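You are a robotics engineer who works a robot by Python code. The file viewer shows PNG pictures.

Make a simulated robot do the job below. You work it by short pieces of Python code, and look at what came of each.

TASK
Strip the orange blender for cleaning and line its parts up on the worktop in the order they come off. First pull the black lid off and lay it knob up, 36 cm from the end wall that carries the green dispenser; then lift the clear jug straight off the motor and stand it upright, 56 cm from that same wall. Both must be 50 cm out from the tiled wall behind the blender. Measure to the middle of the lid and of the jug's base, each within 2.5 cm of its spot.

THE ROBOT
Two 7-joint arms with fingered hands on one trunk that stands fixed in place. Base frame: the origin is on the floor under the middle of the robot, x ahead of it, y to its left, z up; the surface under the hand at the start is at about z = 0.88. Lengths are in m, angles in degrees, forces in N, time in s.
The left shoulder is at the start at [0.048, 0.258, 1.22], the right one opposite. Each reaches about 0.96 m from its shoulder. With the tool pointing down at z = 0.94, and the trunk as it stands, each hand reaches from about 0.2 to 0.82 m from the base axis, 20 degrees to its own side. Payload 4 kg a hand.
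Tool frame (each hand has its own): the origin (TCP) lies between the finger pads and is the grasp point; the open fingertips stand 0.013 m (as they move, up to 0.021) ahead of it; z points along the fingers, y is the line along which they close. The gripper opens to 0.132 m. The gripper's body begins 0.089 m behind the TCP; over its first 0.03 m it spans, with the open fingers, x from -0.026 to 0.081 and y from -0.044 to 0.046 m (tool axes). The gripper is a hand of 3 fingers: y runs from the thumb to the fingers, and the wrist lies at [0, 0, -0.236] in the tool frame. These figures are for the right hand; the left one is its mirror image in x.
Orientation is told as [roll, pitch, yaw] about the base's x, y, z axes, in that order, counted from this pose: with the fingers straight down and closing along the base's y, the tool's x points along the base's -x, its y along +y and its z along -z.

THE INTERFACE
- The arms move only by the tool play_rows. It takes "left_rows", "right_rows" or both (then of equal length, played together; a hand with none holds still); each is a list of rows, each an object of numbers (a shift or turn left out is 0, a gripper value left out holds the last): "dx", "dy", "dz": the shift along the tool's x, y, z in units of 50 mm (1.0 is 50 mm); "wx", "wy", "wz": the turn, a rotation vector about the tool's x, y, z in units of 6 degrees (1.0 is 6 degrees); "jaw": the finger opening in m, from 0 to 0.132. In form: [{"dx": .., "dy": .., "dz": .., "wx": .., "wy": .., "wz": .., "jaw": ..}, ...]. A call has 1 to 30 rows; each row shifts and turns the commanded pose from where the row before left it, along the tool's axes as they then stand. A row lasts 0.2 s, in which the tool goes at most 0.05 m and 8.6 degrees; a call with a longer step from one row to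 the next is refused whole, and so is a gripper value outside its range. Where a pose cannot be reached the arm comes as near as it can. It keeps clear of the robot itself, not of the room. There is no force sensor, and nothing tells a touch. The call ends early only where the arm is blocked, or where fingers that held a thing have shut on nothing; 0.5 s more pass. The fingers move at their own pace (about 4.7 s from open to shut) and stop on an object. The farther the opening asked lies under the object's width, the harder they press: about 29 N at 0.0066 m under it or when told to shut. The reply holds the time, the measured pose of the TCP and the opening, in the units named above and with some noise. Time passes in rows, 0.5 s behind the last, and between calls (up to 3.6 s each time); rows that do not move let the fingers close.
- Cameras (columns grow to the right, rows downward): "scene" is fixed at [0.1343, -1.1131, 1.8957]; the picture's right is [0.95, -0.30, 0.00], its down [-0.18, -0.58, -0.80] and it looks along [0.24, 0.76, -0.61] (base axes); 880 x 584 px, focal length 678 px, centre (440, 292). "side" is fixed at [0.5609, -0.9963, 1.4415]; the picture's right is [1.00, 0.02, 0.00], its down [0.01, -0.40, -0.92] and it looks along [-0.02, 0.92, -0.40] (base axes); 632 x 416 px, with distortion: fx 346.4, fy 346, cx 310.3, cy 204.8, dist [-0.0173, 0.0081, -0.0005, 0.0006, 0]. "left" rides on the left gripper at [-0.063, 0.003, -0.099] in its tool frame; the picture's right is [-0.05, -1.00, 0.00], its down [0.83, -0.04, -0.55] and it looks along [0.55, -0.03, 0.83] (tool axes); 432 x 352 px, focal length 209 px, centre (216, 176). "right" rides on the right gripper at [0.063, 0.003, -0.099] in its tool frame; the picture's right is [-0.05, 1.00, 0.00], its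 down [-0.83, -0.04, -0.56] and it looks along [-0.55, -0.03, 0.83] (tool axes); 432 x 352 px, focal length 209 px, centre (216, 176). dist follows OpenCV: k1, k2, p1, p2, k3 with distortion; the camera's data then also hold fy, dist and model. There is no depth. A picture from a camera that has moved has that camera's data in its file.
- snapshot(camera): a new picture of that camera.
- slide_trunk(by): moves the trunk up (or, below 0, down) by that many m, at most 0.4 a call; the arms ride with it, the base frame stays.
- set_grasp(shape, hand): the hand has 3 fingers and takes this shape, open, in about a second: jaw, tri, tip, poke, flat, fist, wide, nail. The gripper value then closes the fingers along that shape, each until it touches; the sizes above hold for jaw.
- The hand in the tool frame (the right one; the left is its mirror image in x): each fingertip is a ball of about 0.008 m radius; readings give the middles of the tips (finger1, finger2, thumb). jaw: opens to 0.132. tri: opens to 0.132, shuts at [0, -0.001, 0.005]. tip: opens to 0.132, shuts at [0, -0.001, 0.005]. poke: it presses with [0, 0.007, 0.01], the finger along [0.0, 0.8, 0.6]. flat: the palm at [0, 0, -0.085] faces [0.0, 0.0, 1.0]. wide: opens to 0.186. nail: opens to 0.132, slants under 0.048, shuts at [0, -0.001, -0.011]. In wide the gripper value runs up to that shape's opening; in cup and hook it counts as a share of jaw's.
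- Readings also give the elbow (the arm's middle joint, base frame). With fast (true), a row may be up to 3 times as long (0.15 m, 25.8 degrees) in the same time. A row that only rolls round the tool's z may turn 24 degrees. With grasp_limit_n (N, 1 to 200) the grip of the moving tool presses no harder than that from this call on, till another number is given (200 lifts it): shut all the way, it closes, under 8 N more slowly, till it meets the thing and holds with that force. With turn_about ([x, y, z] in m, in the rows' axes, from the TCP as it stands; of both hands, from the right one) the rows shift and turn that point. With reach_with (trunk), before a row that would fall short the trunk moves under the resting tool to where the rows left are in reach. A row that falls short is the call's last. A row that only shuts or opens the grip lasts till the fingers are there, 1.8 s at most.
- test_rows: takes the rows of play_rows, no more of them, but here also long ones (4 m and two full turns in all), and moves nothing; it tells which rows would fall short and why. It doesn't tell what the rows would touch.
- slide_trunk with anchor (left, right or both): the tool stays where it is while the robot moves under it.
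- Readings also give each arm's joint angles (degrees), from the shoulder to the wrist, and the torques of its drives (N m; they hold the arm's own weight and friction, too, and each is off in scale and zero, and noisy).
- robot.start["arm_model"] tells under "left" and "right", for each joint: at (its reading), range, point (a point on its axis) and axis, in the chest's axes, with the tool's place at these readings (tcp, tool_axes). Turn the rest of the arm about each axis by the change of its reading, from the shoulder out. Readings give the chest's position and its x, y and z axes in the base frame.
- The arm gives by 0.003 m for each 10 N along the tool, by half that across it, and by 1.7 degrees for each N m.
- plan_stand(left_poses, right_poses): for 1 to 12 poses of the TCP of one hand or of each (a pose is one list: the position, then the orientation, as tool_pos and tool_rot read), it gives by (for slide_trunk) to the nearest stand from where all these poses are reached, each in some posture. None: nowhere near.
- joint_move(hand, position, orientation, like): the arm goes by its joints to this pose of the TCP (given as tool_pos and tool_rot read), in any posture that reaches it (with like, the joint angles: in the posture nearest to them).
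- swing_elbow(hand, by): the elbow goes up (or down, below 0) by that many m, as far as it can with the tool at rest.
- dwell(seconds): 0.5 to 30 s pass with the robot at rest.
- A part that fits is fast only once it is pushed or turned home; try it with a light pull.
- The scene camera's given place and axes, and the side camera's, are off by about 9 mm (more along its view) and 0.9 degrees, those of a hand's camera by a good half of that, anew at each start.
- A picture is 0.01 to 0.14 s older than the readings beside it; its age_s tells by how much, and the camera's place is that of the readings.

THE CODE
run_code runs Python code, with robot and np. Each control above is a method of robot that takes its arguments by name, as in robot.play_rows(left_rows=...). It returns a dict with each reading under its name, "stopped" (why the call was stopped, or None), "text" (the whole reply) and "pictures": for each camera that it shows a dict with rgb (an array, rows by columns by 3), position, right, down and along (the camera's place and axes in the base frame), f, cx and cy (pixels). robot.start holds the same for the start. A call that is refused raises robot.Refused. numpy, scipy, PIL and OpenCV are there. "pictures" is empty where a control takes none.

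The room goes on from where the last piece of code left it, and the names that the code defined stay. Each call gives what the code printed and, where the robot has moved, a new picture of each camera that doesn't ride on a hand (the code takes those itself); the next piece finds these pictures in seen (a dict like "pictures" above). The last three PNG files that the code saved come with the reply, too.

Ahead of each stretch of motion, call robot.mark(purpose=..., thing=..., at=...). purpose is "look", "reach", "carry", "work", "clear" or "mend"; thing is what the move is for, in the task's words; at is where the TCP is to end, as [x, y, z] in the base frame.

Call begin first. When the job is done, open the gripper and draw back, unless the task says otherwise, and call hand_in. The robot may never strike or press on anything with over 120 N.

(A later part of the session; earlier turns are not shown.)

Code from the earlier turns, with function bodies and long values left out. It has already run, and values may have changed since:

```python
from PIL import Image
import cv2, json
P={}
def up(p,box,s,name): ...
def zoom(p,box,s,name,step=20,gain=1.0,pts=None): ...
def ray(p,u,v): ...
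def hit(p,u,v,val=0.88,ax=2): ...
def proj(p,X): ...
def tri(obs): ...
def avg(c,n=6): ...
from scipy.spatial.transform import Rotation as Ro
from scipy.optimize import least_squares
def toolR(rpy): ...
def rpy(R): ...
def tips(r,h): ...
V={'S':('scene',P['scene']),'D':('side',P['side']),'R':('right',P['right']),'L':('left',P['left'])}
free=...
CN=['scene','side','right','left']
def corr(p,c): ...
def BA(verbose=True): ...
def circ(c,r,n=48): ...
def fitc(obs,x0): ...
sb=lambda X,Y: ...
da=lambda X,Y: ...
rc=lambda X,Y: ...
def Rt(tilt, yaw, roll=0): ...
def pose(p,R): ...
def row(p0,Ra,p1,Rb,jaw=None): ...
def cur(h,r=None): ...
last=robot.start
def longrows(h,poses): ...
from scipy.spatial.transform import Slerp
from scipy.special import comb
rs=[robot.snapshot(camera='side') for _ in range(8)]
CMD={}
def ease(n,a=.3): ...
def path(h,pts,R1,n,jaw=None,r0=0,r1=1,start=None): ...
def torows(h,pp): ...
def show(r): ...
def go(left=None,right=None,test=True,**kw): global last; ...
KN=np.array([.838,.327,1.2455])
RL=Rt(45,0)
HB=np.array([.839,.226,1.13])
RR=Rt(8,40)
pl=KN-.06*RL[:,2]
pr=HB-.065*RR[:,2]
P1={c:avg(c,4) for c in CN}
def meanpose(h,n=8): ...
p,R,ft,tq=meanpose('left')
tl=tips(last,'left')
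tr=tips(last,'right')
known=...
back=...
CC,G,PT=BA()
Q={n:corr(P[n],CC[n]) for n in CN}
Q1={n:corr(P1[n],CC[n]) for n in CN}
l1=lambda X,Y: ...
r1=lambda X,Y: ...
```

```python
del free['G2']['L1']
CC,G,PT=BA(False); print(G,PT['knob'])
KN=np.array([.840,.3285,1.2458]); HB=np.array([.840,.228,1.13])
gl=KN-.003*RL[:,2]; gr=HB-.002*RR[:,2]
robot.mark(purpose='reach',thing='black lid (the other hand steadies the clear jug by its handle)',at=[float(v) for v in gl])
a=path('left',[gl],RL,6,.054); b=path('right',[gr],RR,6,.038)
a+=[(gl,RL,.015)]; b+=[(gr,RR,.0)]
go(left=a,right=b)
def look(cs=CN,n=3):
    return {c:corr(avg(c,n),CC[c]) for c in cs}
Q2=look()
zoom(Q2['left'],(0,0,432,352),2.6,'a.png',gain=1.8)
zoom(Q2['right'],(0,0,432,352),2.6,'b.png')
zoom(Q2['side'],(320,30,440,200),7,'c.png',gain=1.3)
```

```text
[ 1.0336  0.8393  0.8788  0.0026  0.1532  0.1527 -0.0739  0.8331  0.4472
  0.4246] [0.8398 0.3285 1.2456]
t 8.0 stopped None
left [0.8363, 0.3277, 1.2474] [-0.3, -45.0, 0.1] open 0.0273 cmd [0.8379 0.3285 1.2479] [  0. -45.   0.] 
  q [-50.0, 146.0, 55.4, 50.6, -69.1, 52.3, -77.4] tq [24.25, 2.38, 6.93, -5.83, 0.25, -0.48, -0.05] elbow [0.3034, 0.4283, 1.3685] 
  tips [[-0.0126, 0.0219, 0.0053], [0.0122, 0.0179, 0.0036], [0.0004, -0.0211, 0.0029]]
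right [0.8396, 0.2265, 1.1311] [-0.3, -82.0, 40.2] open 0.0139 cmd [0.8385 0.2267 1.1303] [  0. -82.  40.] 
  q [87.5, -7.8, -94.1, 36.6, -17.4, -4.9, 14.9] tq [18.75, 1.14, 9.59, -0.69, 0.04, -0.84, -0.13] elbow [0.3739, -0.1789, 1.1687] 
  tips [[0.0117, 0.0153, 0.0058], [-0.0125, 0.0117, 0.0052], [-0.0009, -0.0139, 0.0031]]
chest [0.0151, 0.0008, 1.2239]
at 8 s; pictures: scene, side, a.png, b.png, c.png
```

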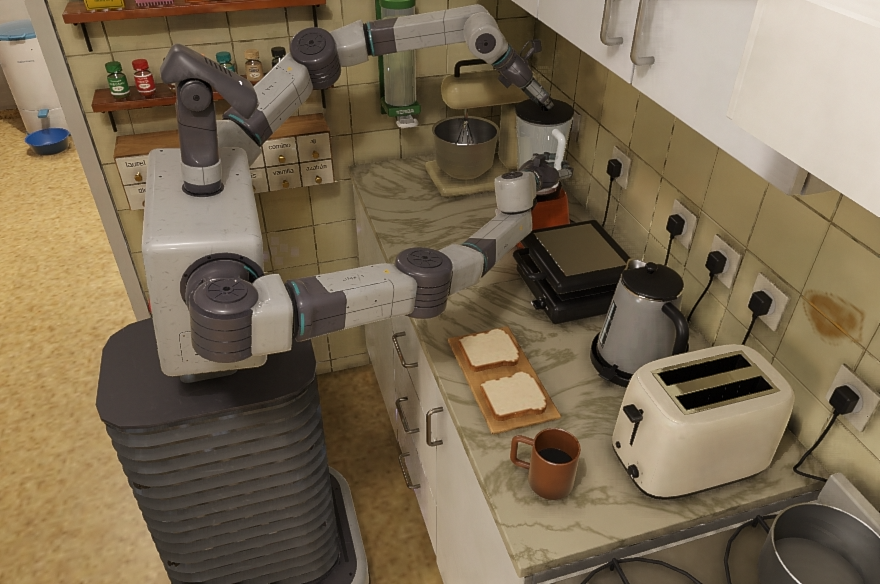

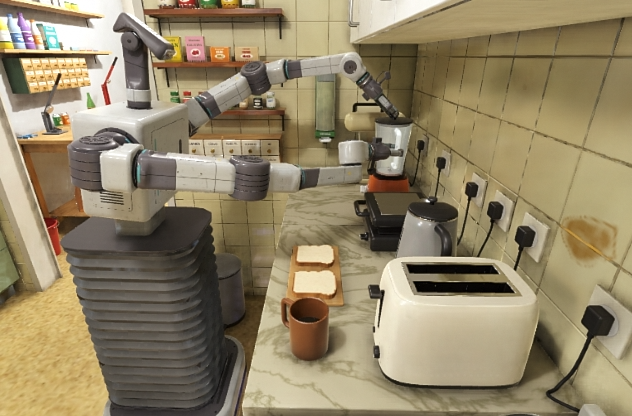

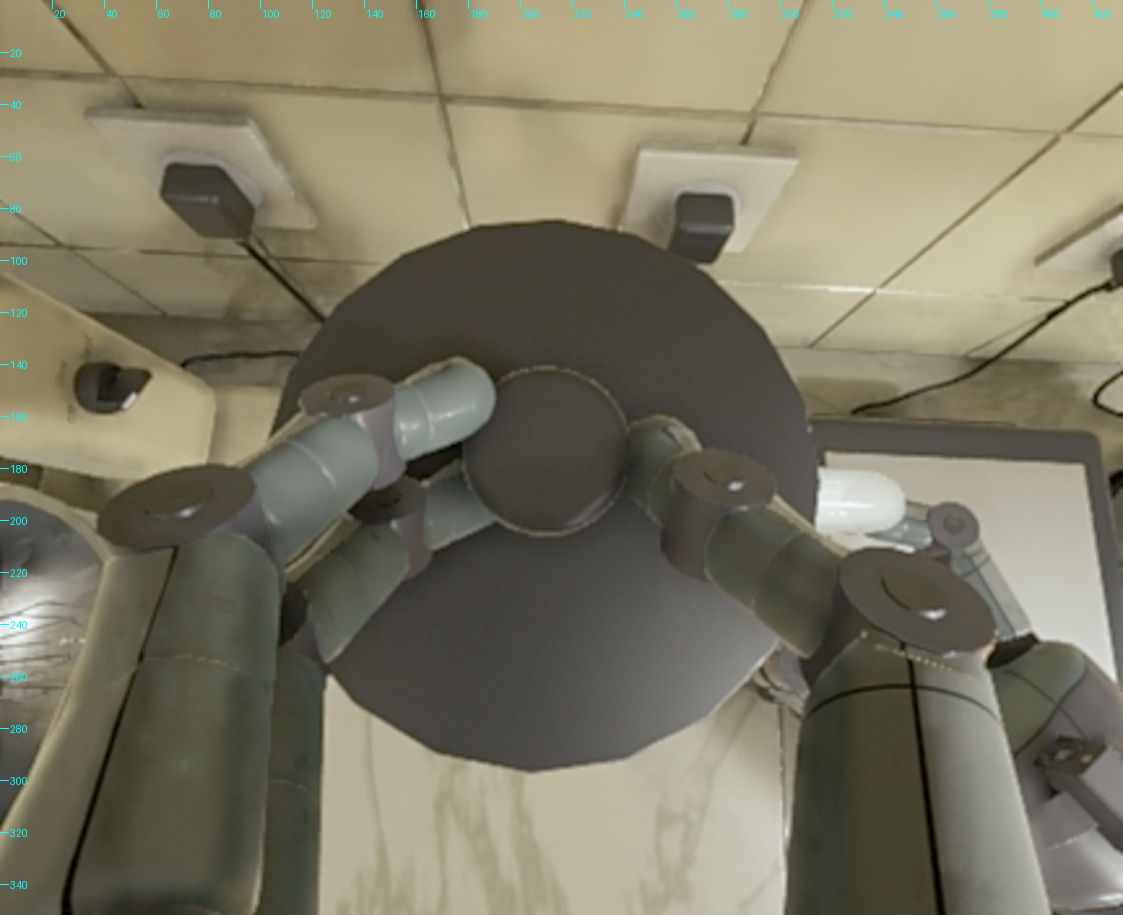

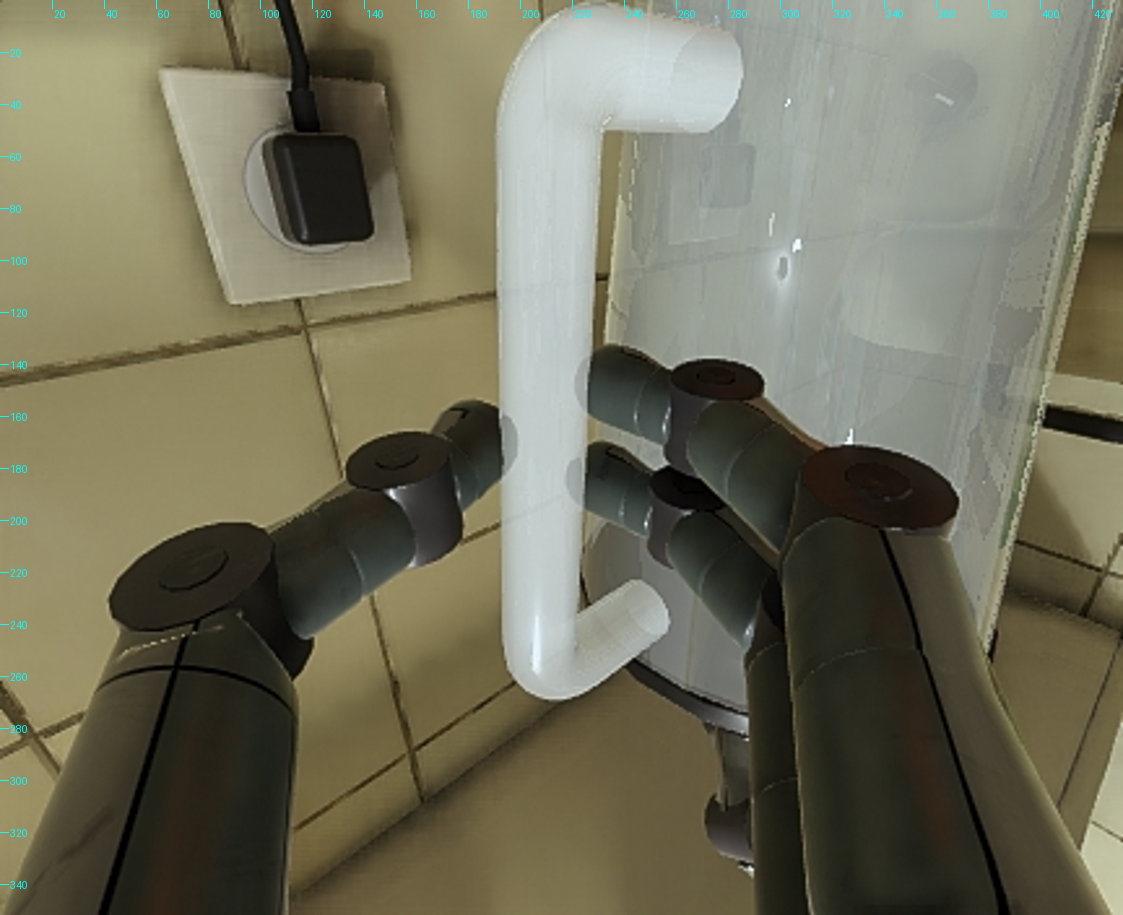

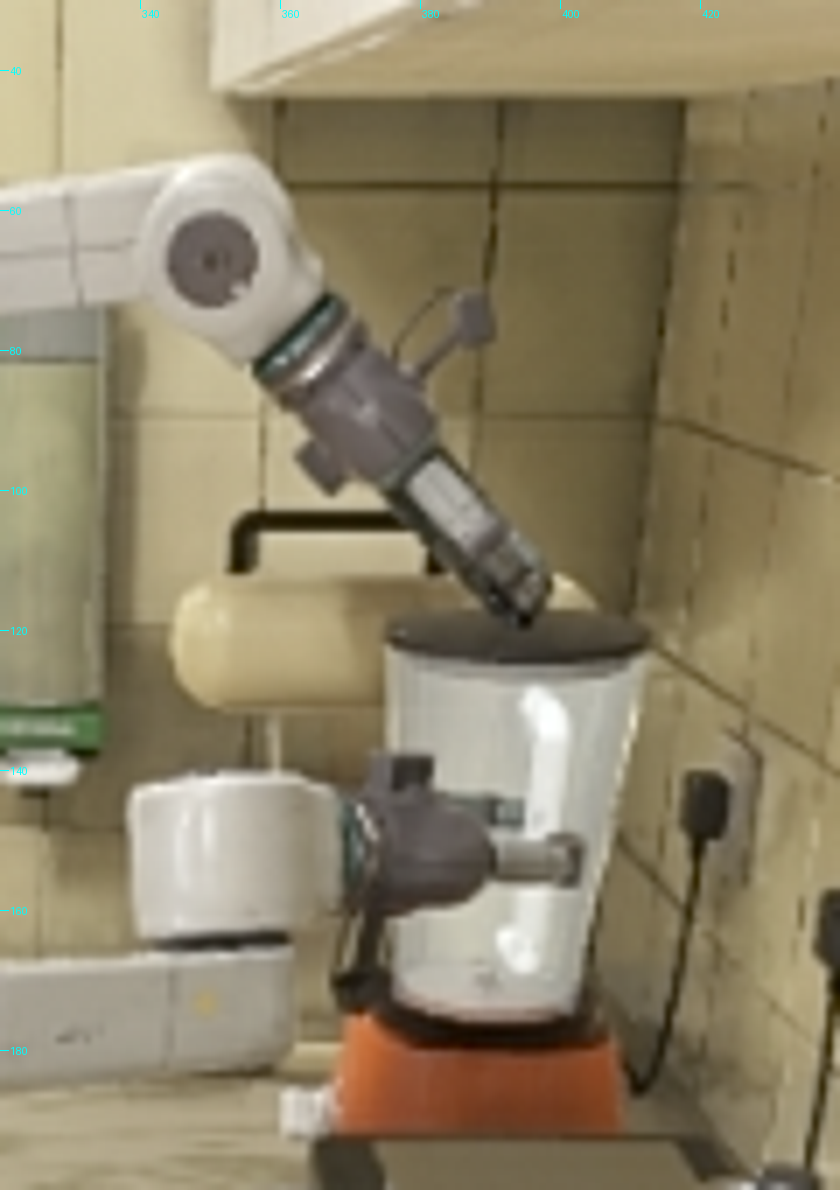

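```python
print('wrist top',hit(Q2['side'],354,51.8,.30,1))
p1=gl+[0,0,.023]
robot.mark(purpose='work',thing='black lid',at=[float(v) for v in p1])
go(left=path('left',[p1],RL,7))
Q3=look()
zoom(Q3['left'],(0,0,432,352),2.6,'a.png',gain=1.8)
zoom(Q3['right'],(0,0,432,352),2.6,'b.png')
zoom(Q3['side'],(320,30,440,200),7,'c.png',gain=1.3)
```

```text
wrist top [0.6744 0.3    1.4588]
t 10.3 stopped None
left [0.8363, 0.3289, 1.272] [0.0, -45.0, 0.0] open 0.0269 cmd [0.8379 0.3285 1.2709] [  0. -45.   0.] 
  q [-52.5, 145.9, 65.1, 47.3, -75.7, 57.9, -78.3] tq [24.29, 3.57, 7.46, -3.6, 0.72, -0.61, 0.03] elbow [0.3124, 0.4247, 1.3609] 
  tips [[-0.0126, 0.0219, 0.0053], [0.0118, 0.017, 0.0037], [0.0004, -0.0201, 0.0034]]
right [0.8395, 0.2261, 1.1317] [-0.2, -82.0, 40.1] open 0.0139 cmd [0.8385 0.2267 1.1303] [  0. -82.  40.] 
  q [87.5, -7.8, -94.1, 36.4, -17.4, -4.8, 14.9] tq [18.78, -2.29, 9.99, 0.51, -0.16, -0.27, -0.2] elbow [0.3739, -0.1789, 1.1687] 
  tips [[0.0117, 0.0153, 0.0058], [-0.0125, 0.0117, 0.0052], [-0.0009, -0.0139, 0.0031]]
chest [0.015, 0.0008, 1.2238]
at 10 s; pictures: scene, side, a.png, b.png, c.png
```

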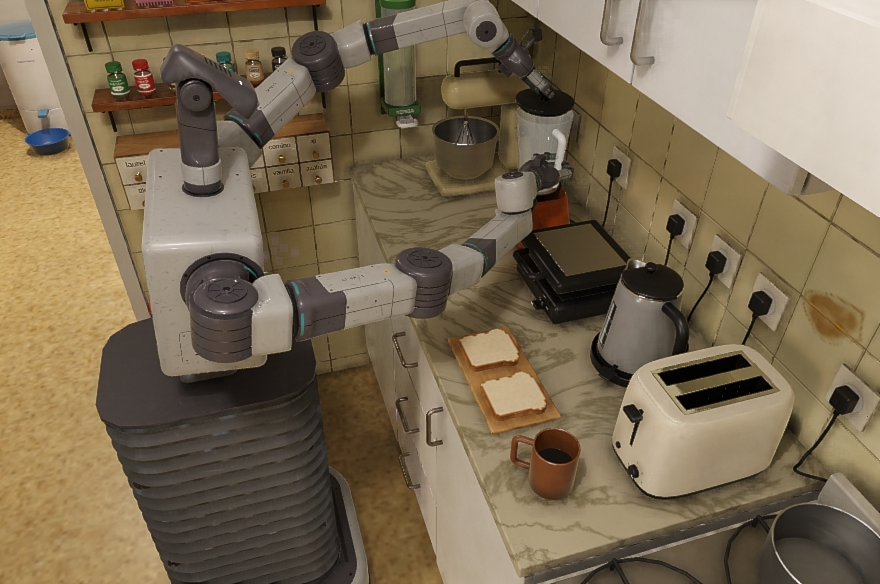

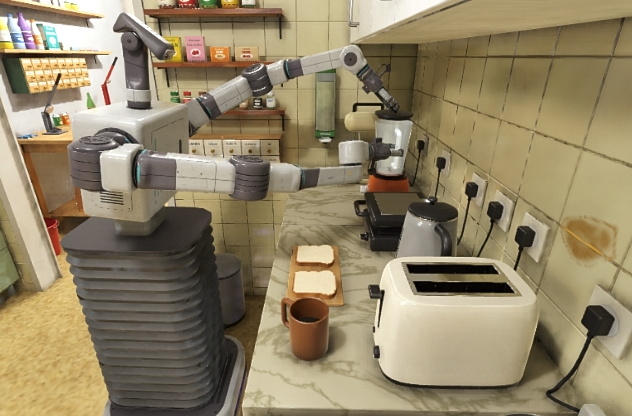

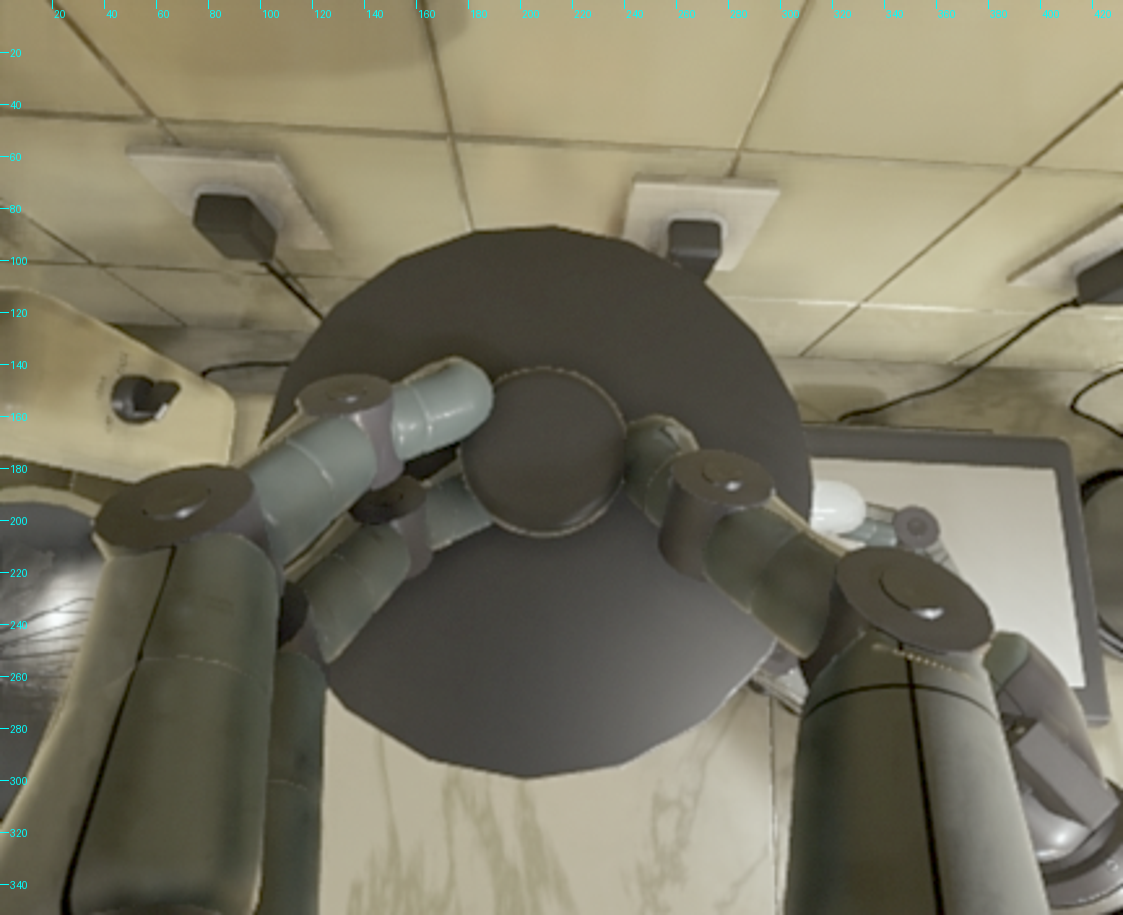

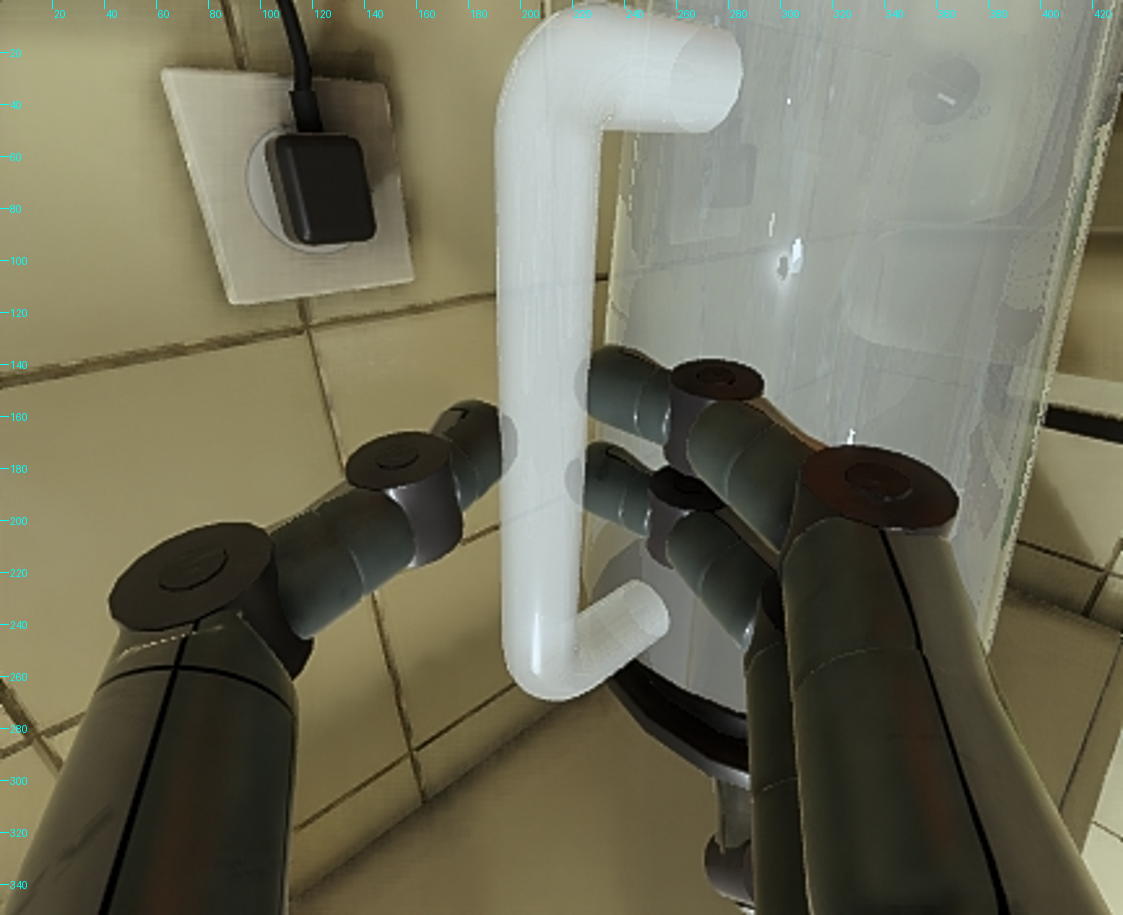

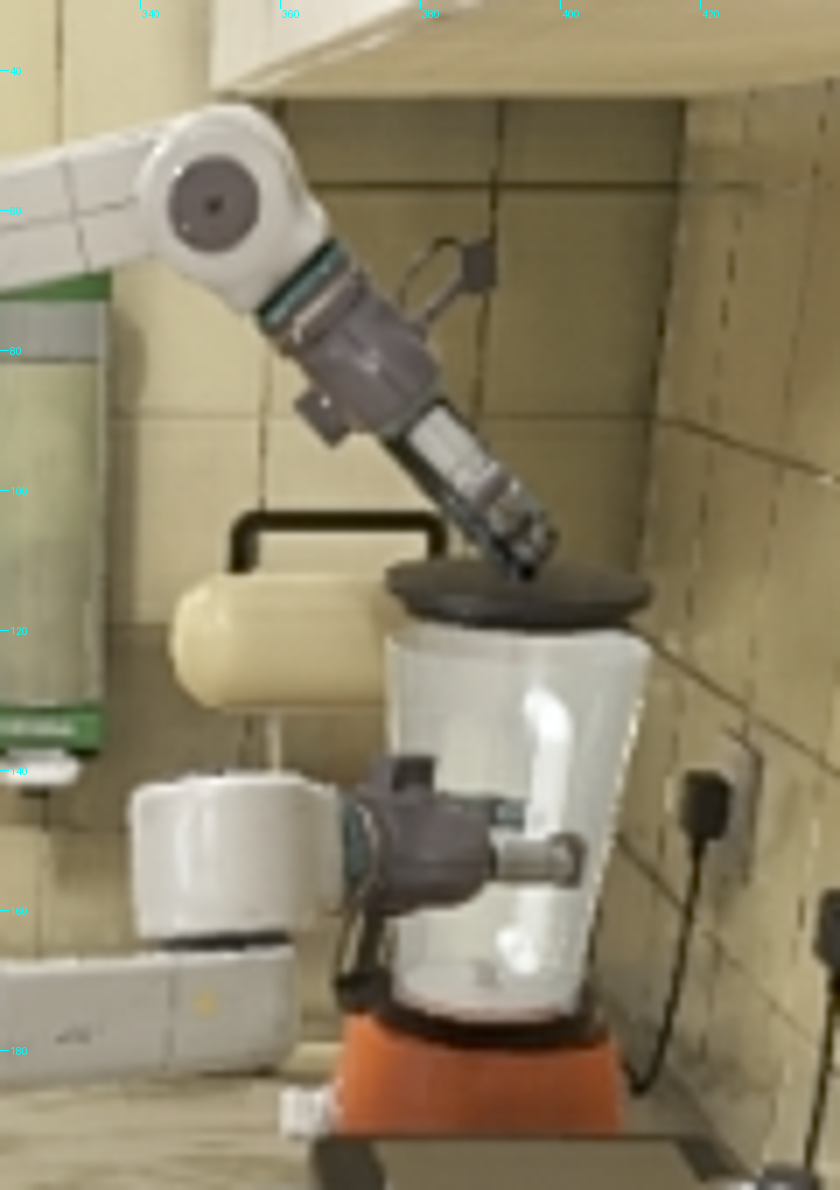

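```python
def circ3(c,n,r,N=2000):
    n=np.array(n,float)/np.linalg.norm(n); a=np.cross(n,[0,1,0]); a/=np.linalg.norm(a); b=np.cross(n,a)
    t=np.linspace(0,2*np.pi,N,endpoint=False)[:,None]; return c+r*(np.cos(t)*a+np.sin(t)*b)
def lidfit(p,knob,rim,c0):
    def f(x):
        n=np.array([x[3],x[4],1.]);n/=np.linalg.norm(n);res=[]
        for pts,h,r in ((knob,0,.0186),(rim,-.0243,.0720)):
            c=x[:3]+h*n
            for X,Y in pts:
                o,d=ray(p,X/2.6,Y/2.6); q=o+d*((c-o)@n)/(d@n); res.append((np.linalg.norm(q-c)-r)*1000)
        return res
    s=least_squares(f,np.r_[c0,0,0]); return s.x[:3],np.degrees(s.x[3:]),np.round(s.fun,1)
print(lidfit(Q2['left'],[(546,366),(546,536),(628,450),(462,455)],[(550,220),(532,771),(818,500),(281,412),(400,256),(740,302),(700,724),(380,722)],KN))
print(lidfit(Q3['left'],[(544,367),(544,537),(626,450),(460,455)],[(550,226),(530,778),(812,500),(275,412),(395,263),(735,307),(695,730),(375,730)],KN))
print('plug bottom',hit(Q3['side'],394.3,119.9,.3285-.064,1),'rim',hit(Q3['side'],393,124,.3285-.071,1))
zoom(Q3['side'],(365,95,425,135),18,'a.png',step=5,gain=1.5)
zoom(Q3['scene'],(500,75,590,140),12,'b.png',step=5,gain=1.7)
```

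```text
(array([0.8398, 0.3282, 1.2474]), array([0.0591, 0.3599]), array([ 0.3,  0.1, -0.7, -0.6,  0.1,  0.1, -0.5, -1. ,  0.8, -0. ,  0.5,
        0.4]))
(array([0.8386, 0.3284, 1.2731]), array([ 1.4703, -0.8467]), array([ 0.4,  0.1, -0.6, -0.7,  0.2,  0.1, -0.8, -0.8,  0.3,  0.3,  0.4,
        0.5]))
plug bottom [0.8261 0.2645 1.2347] rim [0.8213 0.2575 1.2214]
at 10 s; pictures: a.png, b.png
```

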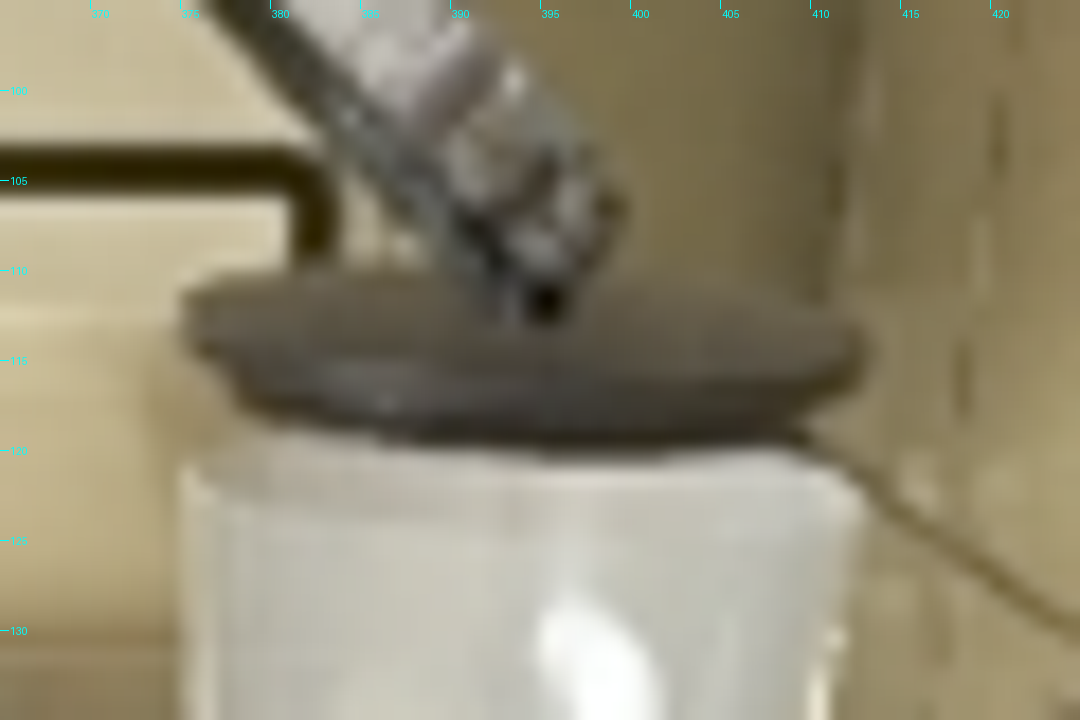

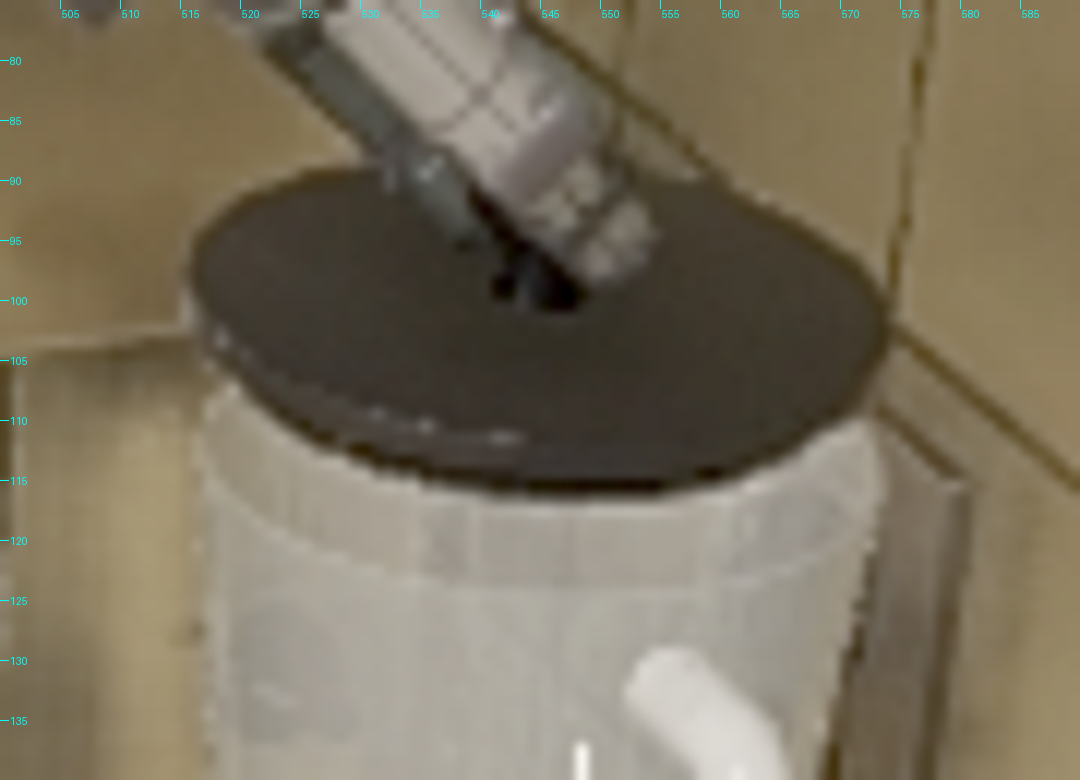

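```python
Rl2=Ro.from_euler('z',12,degrees=True).as_matrix()@Ro.from_euler('xy',[-.9,-1.8],degrees=True).as_matrix()@RL
off=RL.T@(np.array([.8376,.3289,1.233])-np.array([.8368,.3287,1.2717]))   # lid underside centre in the tool frame
LID=np.array([.533,.481,.8795]); p2=LID-Rl2@off; print(p2)
a=path('left',[[.70,.335,1.295],[.53,.44,1.31],[p2[0],p2[1],1.15],p2+[0,0,.012]],Rl2,18,r0=.15,r1=.9)
a=a[:-1]+[(p2+[0,0,dz],Rl2,None) for dz in (.009,.003,0)]
pr2=np.array([.62,-.16,1.15])
b=[(gr,RR,.042)]*7+path('right',[gr-.12*RR[:,2],[.66,.08,1.16],pr2],Rt(8,35),13,.042,r0=.3)
print(np.array([q[0] for q in a]))
robot.mark(purpose='carry',thing='black lid',at=[float(v) for v in p2])
go(left=a,right=b)
Q4=look()
zoom(Q4['left'],(0,0,432,352),2.6,'a.png',gain=1.5)
zoom(Q4['scene'],(350,130,480,260),8,'b.png',gain=1.4,pts=proj(Q4['scene'],circ(LID,.062,16)))
zoom(Q4['side'],(270,140,370,220),11,'c.png',gain=1.3,pts=proj(Q4['side'],circ(LID,.062,16)))
```

```text
[0.5309 0.481  0.9182]
[[0.8317 0.3289 1.272 ]
 [0.8139 0.3307 1.2749]
 [0.786  0.3354 1.2788]
 [0.7507 0.3444 1.2822]
 [0.7113 0.3577 1.283 ]
 [0.6718 0.3744 1.2789]
 [0.6347 0.3933 1.268 ]
 [0.6017 0.4131 1.2486]
 [0.5753 0.4318 1.2202]
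 [0.5565 0.4474 1.1848]
 [0.5445 0.4595 1.1452]
 [0.5373 0.4683 1.1036]
 [0.5334 0.4743 1.061 ]
 [0.5317 0.4781 1.0197]
 [0.5311 0.48   0.9832]
 [0.531  0.4808 0.9546]
 [0.5309 0.481  0.9364]
 [0.5309 0.481  0.9272]
 [0.5309 0.481  0.9212]
 [0.5309 0.481  0.9182]]
t 15.5 stopped None
left [0.5265, 0.4802, 0.9213] [-1.4, -46.6, 13.0] open 0.0272 cmd [0.5309 0.481  0.9182] [ -1.3 -46.8  12.9] 
  q [-38.8, 74.7, 35.7, 118.2, -133.9, 47.1, -46.2] tq [5.33, 10.16, 8.45, 1.57, 0.33, 0.1, -0.06] elbow [0.0135, 0.5923, 1.1522] 
  tips [[-0.0126, 0.0219, 0.0053], [0.0118, 0.017, 0.0037], [0.0004, -0.0201, 0.0034]]
right [0.62, -0.161, 1.1512] [-0.1, -81.8, 35.2] open 0.0423 cmd [ 0.62 -0.16  1.15] [ -0. -82.  35.] 
  q [98.2, 73.3, -106.8, 122.2, -26.2, -15.2, 20.9] tq [9.65, -0.2, 14.46, 1.42, -0.1, -0.48, -0.03] elbow [0.1768, -0.5745, 1.2153] 
  tips [[0.0117, 0.0288, 0.0058], [-0.0117, 0.0295, 0.0046], [-0.0001, -0.0301, 0.0045]]
chest [0.0119, 0.0007, 1.2246]
at 16 s; pictures: scene, side, a.png, b.png, c.png
```

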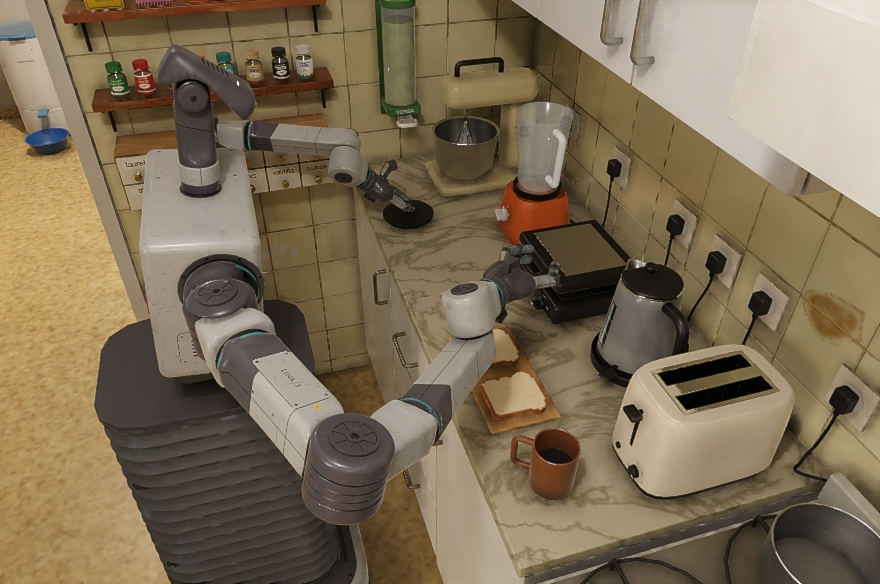

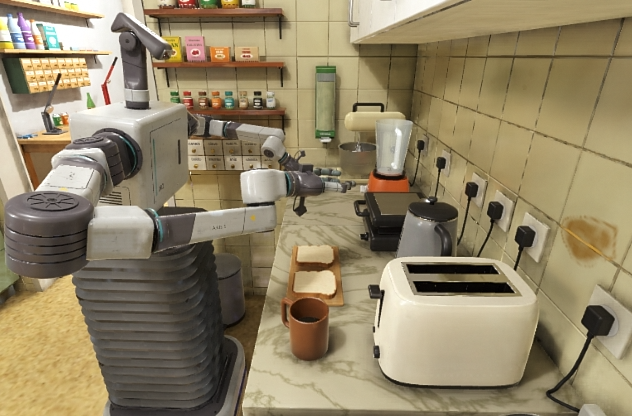

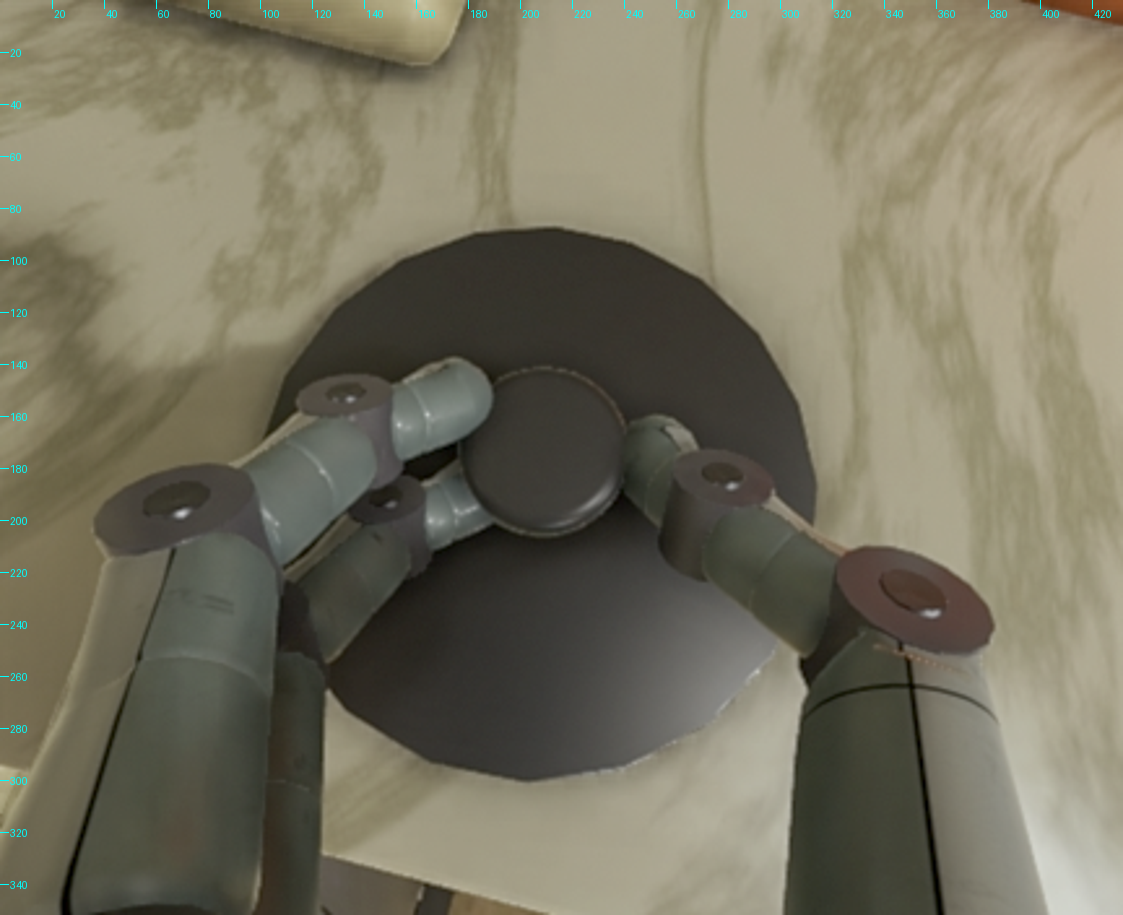

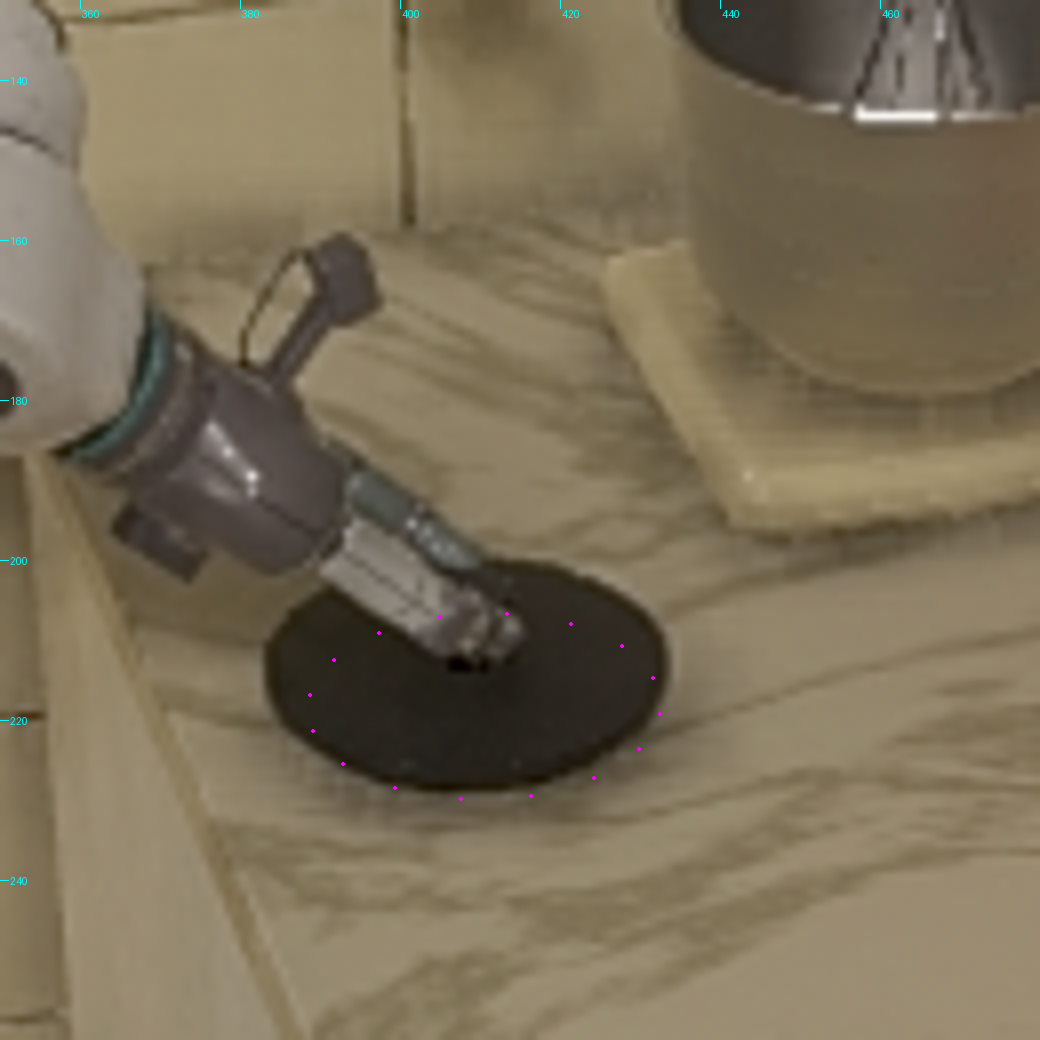

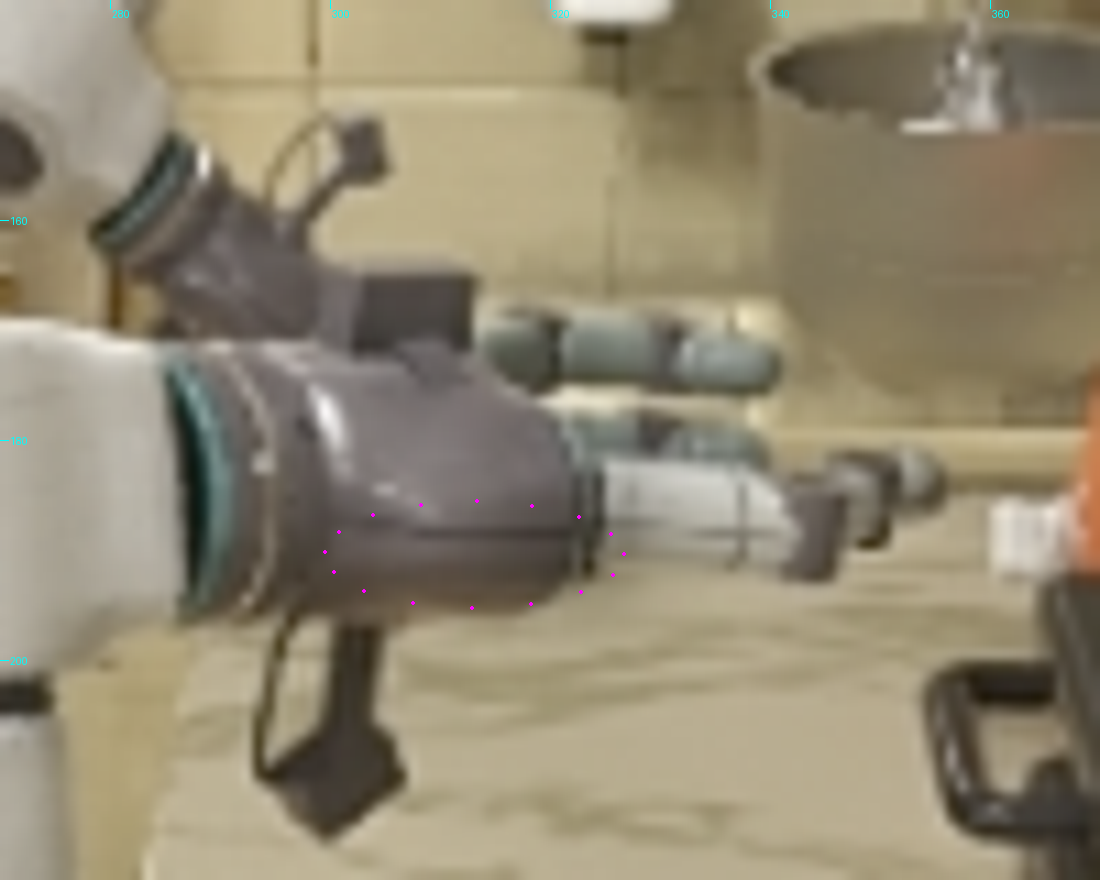

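```python
def FK(h,q,r=None):
    r=r or last; m=robot.start['arm_model'][h]; C=np.array(r['chest axes']).T; c=np.array(r['chest position'])
    R=np.eye(3);t=np.zeros(3);pts=[];axs=[]
    for i in range(7):
        a=np.array(m['axis'][i]);a/=np.linalg.norm(a);p=np.array(m['point'][i])
        pts.append(c+C@(R@p+t));axs.append(C@R@a)
        Ri=Ro.from_rotvec(a*np.radians(q[i]-m['at'][i])).as_matrix()
        t=R@(p-Ri@p)+t;R=R@Ri
    return c+C@(R@m['tcp']+t),C@R@np.array(m['tool_axes']).T,np.array(pts),np.array(axs)
p,R,pts,axs=FK('left',last['left_joint angles']); print(p,rpy(R))
print('per N up at TCP',[round(float(-np.cross(p-pts[i],[0,0,1])@axs[i]),3) for i in range(7)])
print('gravity of hand (1.1Nm)',[round(float(np.cross(R[:,2],[0,0,1.1])@axs[i]),3) for i in (4,5)])
print('cam now',Q4['left']['position'], 'tcp from cam',Q4['left']['position']-Rl2@(RL.T@(Q3['left']['position']-[.8368,.3287,1.2717])))
for z in (.875,.879,.883): print(z,hit(Q4['left'],330/2.6,853/2.6,z),hit(Q4['left'],545/2.6,912/2.6,z))
def ortho(p,z,x0=.40,x1=.76,y0=.22,y1=.66,res=.0008):
    xs=np.arange(x1,x0,-res);ys=np.arange(y1,y0,-res);Y,X=np.meshgrid(ys,xs)
    uv=proj(p,np.c_[X.ravel(),Y.ravel(),np.full(X.size,z)]).reshape(*X.shape,2).astype(np.float32)-.5
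    return cv2.remap(p['rgb'],uv[...,0],uv[...,1],cv2.INTER_CUBIC)
Q={n:corr(P[n],CC[n]) for n in CN}
def hp(a):
    g=cv2.cvtColor(a,cv2.COLOR_RGB2GRAY).astype(np.float32); return cv2.GaussianBlur(g,(0,0),2.5)/(cv2.GaussianBlur(g,(0,0),10)+1)-1
mk=np.zeros((352,432,3),np.uint8); cv2.fillPoly(mk,[(np.array([(20,40),(430,110),(520,20),(1000,20),(1100,60),(1100,700),(1030,560),(850,480),(800,300),(640,200),(450,195),(270,310),(20,310)])/2.6).astype(np.int32)],(255,255,255))
for z in np.arange(.871,.890,.002):
    A=hp(ortho(Q4['left'],z));B=hp(ortho(Q['right'],z));M=cv2.erode(ortho(dict(Q4['left'],rgb=mk),z)[...,0],np.ones((15,15)))>128
    M&=cv2.erode((ortho(Q['right'],z).sum(2)>0).astype(np.uint8),np.ones((61,61)))>0
    best=max((np.corrcoef(A[M],np.roll(B,(i,j),(0,1))[M])[0,1],i,j) for i in range(-10,11) for j in range(-10,11))
    print(round(z,3),best)
Image.fromarray(np.hstack([ortho(Q4['left'],.879),ortho(Q['right'],.879)])).save('a.png')
```

```text
[0.5248 0.4789 0.9238] [ -1.447  -46.6731  12.981 ]
per N up at TCP [-0.476, -0.156, -0.501, -0.125, 0.028, 0.127, 0.0]
gravity of hand (1.1Nm) [-0.396, -0.591]
cam now [0.5039 0.476  1.0371] tcp from cam [0.5294 0.4815 0.9212]
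0.875 [0.4243 0.5092 0.875 ] [0.424  0.4518 0.875 ]
0.879 [0.4263 0.5084 0.879 ] [0.426  0.4524 0.879 ]
0.883 [0.4282 0.5076 0.883 ] [0.428 0.453 0.883]
0.871 (np.float64(0.3832195178184861), -9, 10)
0.873 (np.float64(0.49894126386636767), -9, 9)
0.875 (np.float64(0.6120260530211121), -7, 6)
0.877 (np.float64(0.7300708634771712), -6, 4)
0.879 (np.float64(0.8312657036802389), -4, 2)
0.881 (np.float64(0.9093255474403485), -3, 0)
0.883 (np.float64(0.9415559798458522), -2, -2)
0.885 (np.float64(0.9260940804574569), -1, -5)
0.887 (np.float64(0.867677588511144), 1, -7)
0.889 (np.float64(0.7728056316793527), 2, -9)
at 16 s; pictures: a.png
```

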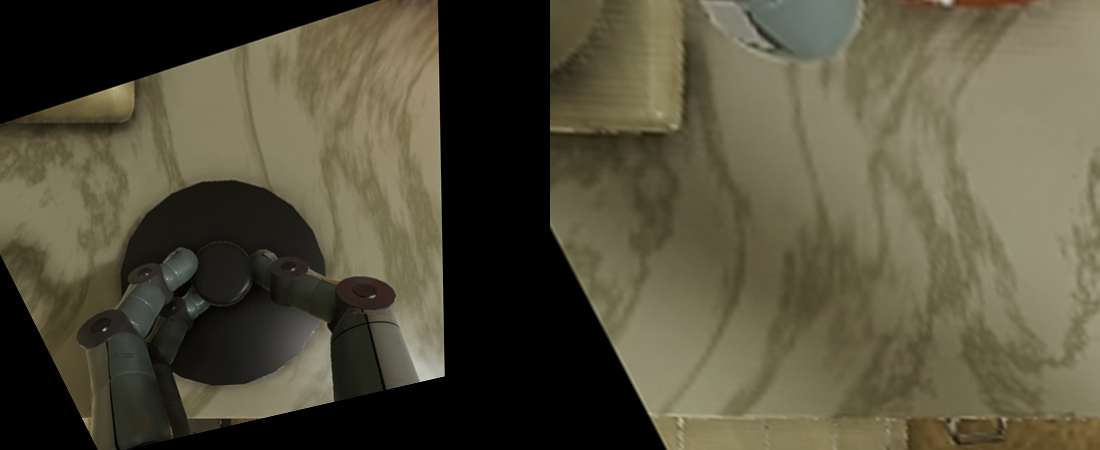

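```python
AX=np.array([.840,.3285,1.15]); RJ=Rt(5,-27)
pj=AX-.12*RJ[:,2]
p3=p2+[0,0,.003]
robot.mark(purpose='clear',thing='black lid',at=[float(v) for v in p3])
go(left=[(p3,Rl2,.056),(p3,Rl2,.056)])
if last['left_opening']>.047:
    robot.mark(purpose='reach',thing='clear jug',at=[float(v) for v in pj])
    if go(left=path('left',[[.512,.478,1.03],[.60,.45,1.17],pj],RJ,14,.132,r0=.12,r1=.95)):
        last=robot.set_grasp(shape='wide',hand='left'); show(last)
Q5=look()
pts=np.r_[circ([.84,.3285,1.22],.0715),circ([.84,.3285,1.15],.0655),circ([.84,.3285,1.022],.054)]
zoom(Q5['left'],(0,0,432,352),2.6,'a.png',gain=1.2,pts=proj(Q5['left'],pts))
zoom(Q5['scene'],(360,80,600,260),5,'b.png',gain=1.3,pts=proj(Q5['scene'],circ(LID+[0,0,.016],.072,16)))
```

```text
t 17.0 stopped None
left [0.5285, 0.4819, 0.9219] [-1.1, -46.5, 12.8] open 0.0565 cmd [0.5309 0.481  0.9212] [ -1.3 -46.8  12.9] 
  q [-38.5, 75.2, 35.6, 117.9, -133.8, 47.3, -46.1] tq [7.56, 11.47, 9.41, 1.7, 0.4, -0.53, 0.08] elbow [0.0192, 0.5935, 1.1526] 
  tips [[-0.0114, 0.0364, 0.0047], [0.0109, 0.0367, 0.0048], [0.001, -0.0371, 0.0042]]
right [0.621, -0.1597, 1.1497] [-0.1, -81.8, 35.3] open 0.0423 cmd [ 0.62 -0.16  1.15] [ -0. -82.  35.] 
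  q [98.4, 73.2, -107.0, 122.2, -25.9, -15.3, 20.7] tq [9.6, -0.46, 14.21, 1.5, -0.1, -0.44, -0.05] elbow [0.1768, -0.5745, 1.2153] 
  tips [[0.0117, 0.0288, 0.0058], [-0.0117, 0.0295, 0.0046], [-0.0001, -0.0301, 0.0045]]
chest [0.012, 0.001, 1.2246]
t 21.3 stopped None
left [0.7324, 0.3832, 1.161] [-1.7, -84.9, -25.1] open 0.1309 cmd [0.7335 0.3828 1.1605] [  0. -85. -27.] 
  q [32.9, 47.5, -4.3, 86.1, -83.6, 36.7, -134.9] tq [15.75, 12.67, 7.98, 5.91, 0.79, -0.7, 0.07] elbow [0.1793, 0.5056, 1.0284] 
  tips [[-0.0114, 0.0744, 0.0046], [0.0115, 0.0741, 0.0049], [-0.0006, -0.0753, 0.0033]]
right [0.6207, -0.1602, 1.1495] [-0.1, -81.9, 35.3] open 0.0423 cmd [ 0.62 -0.16  1.15] [ -0. -82.  35.] 
  q [98.0, 73.4, -106.8, 122.3, -26.3, -15.3, 20.9] tq [9.42, -0.42, 14.59, 1.19, -0.14, -0.36, 0.01] elbow [0.1741, -0.5742, 1.2182] 
  tips [[0.0117, 0.0288, 0.0058], [-0.0117, 0.0295, 0.0046], [-0.0001, -0.0301, 0.0045]]
chest [0.0119, -0.0001, 1.2251]
t 22.2 stopped None
left [0.7323, 0.3823, 1.161] [-1.7, -84.8, -25.0] open 0.1859 cmd [0.7335 0.3828 1.1605] [  0. -85. -27.] 
  q [33.0, 47.6, -4.3, 86.0, -83.7, 36.7, -134.8] tq [16.18, 12.51, 7.74, 5.63, 0.87, -0.58, 0.0] elbow [0.1793, 0.5056, 1.0284] 
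  tips [[-0.0117, 0.1018, -0.0118], [0.0116, 0.1022, -0.0118], [0.0003, -0.1016, -0.0152]]
right [0.6209, -0.16, 1.1493] [-0.1, -81.8, 35.1] open 0.0423 cmd [ 0.62 -0.16  1.15] [ -0. -82.  35.] 
  q [98.0, 73.3, -106.8, 122.3, -26.3, -15.3, 20.9] tq [9.9, 0.06, 14.21, 1.56, -0.1, -0.41, -0.04] elbow [0.1741, -0.5742, 1.2182] 
  tips [[0.0117, 0.0288, 0.0058], [-0.0117, 0.0295, 0.0046], [-0.0001, -0.0301, 0.0045]]
chest [0.012, -0.0001, 1.225]
at 22 s; pictures: scene, side, a.png, b.png
```

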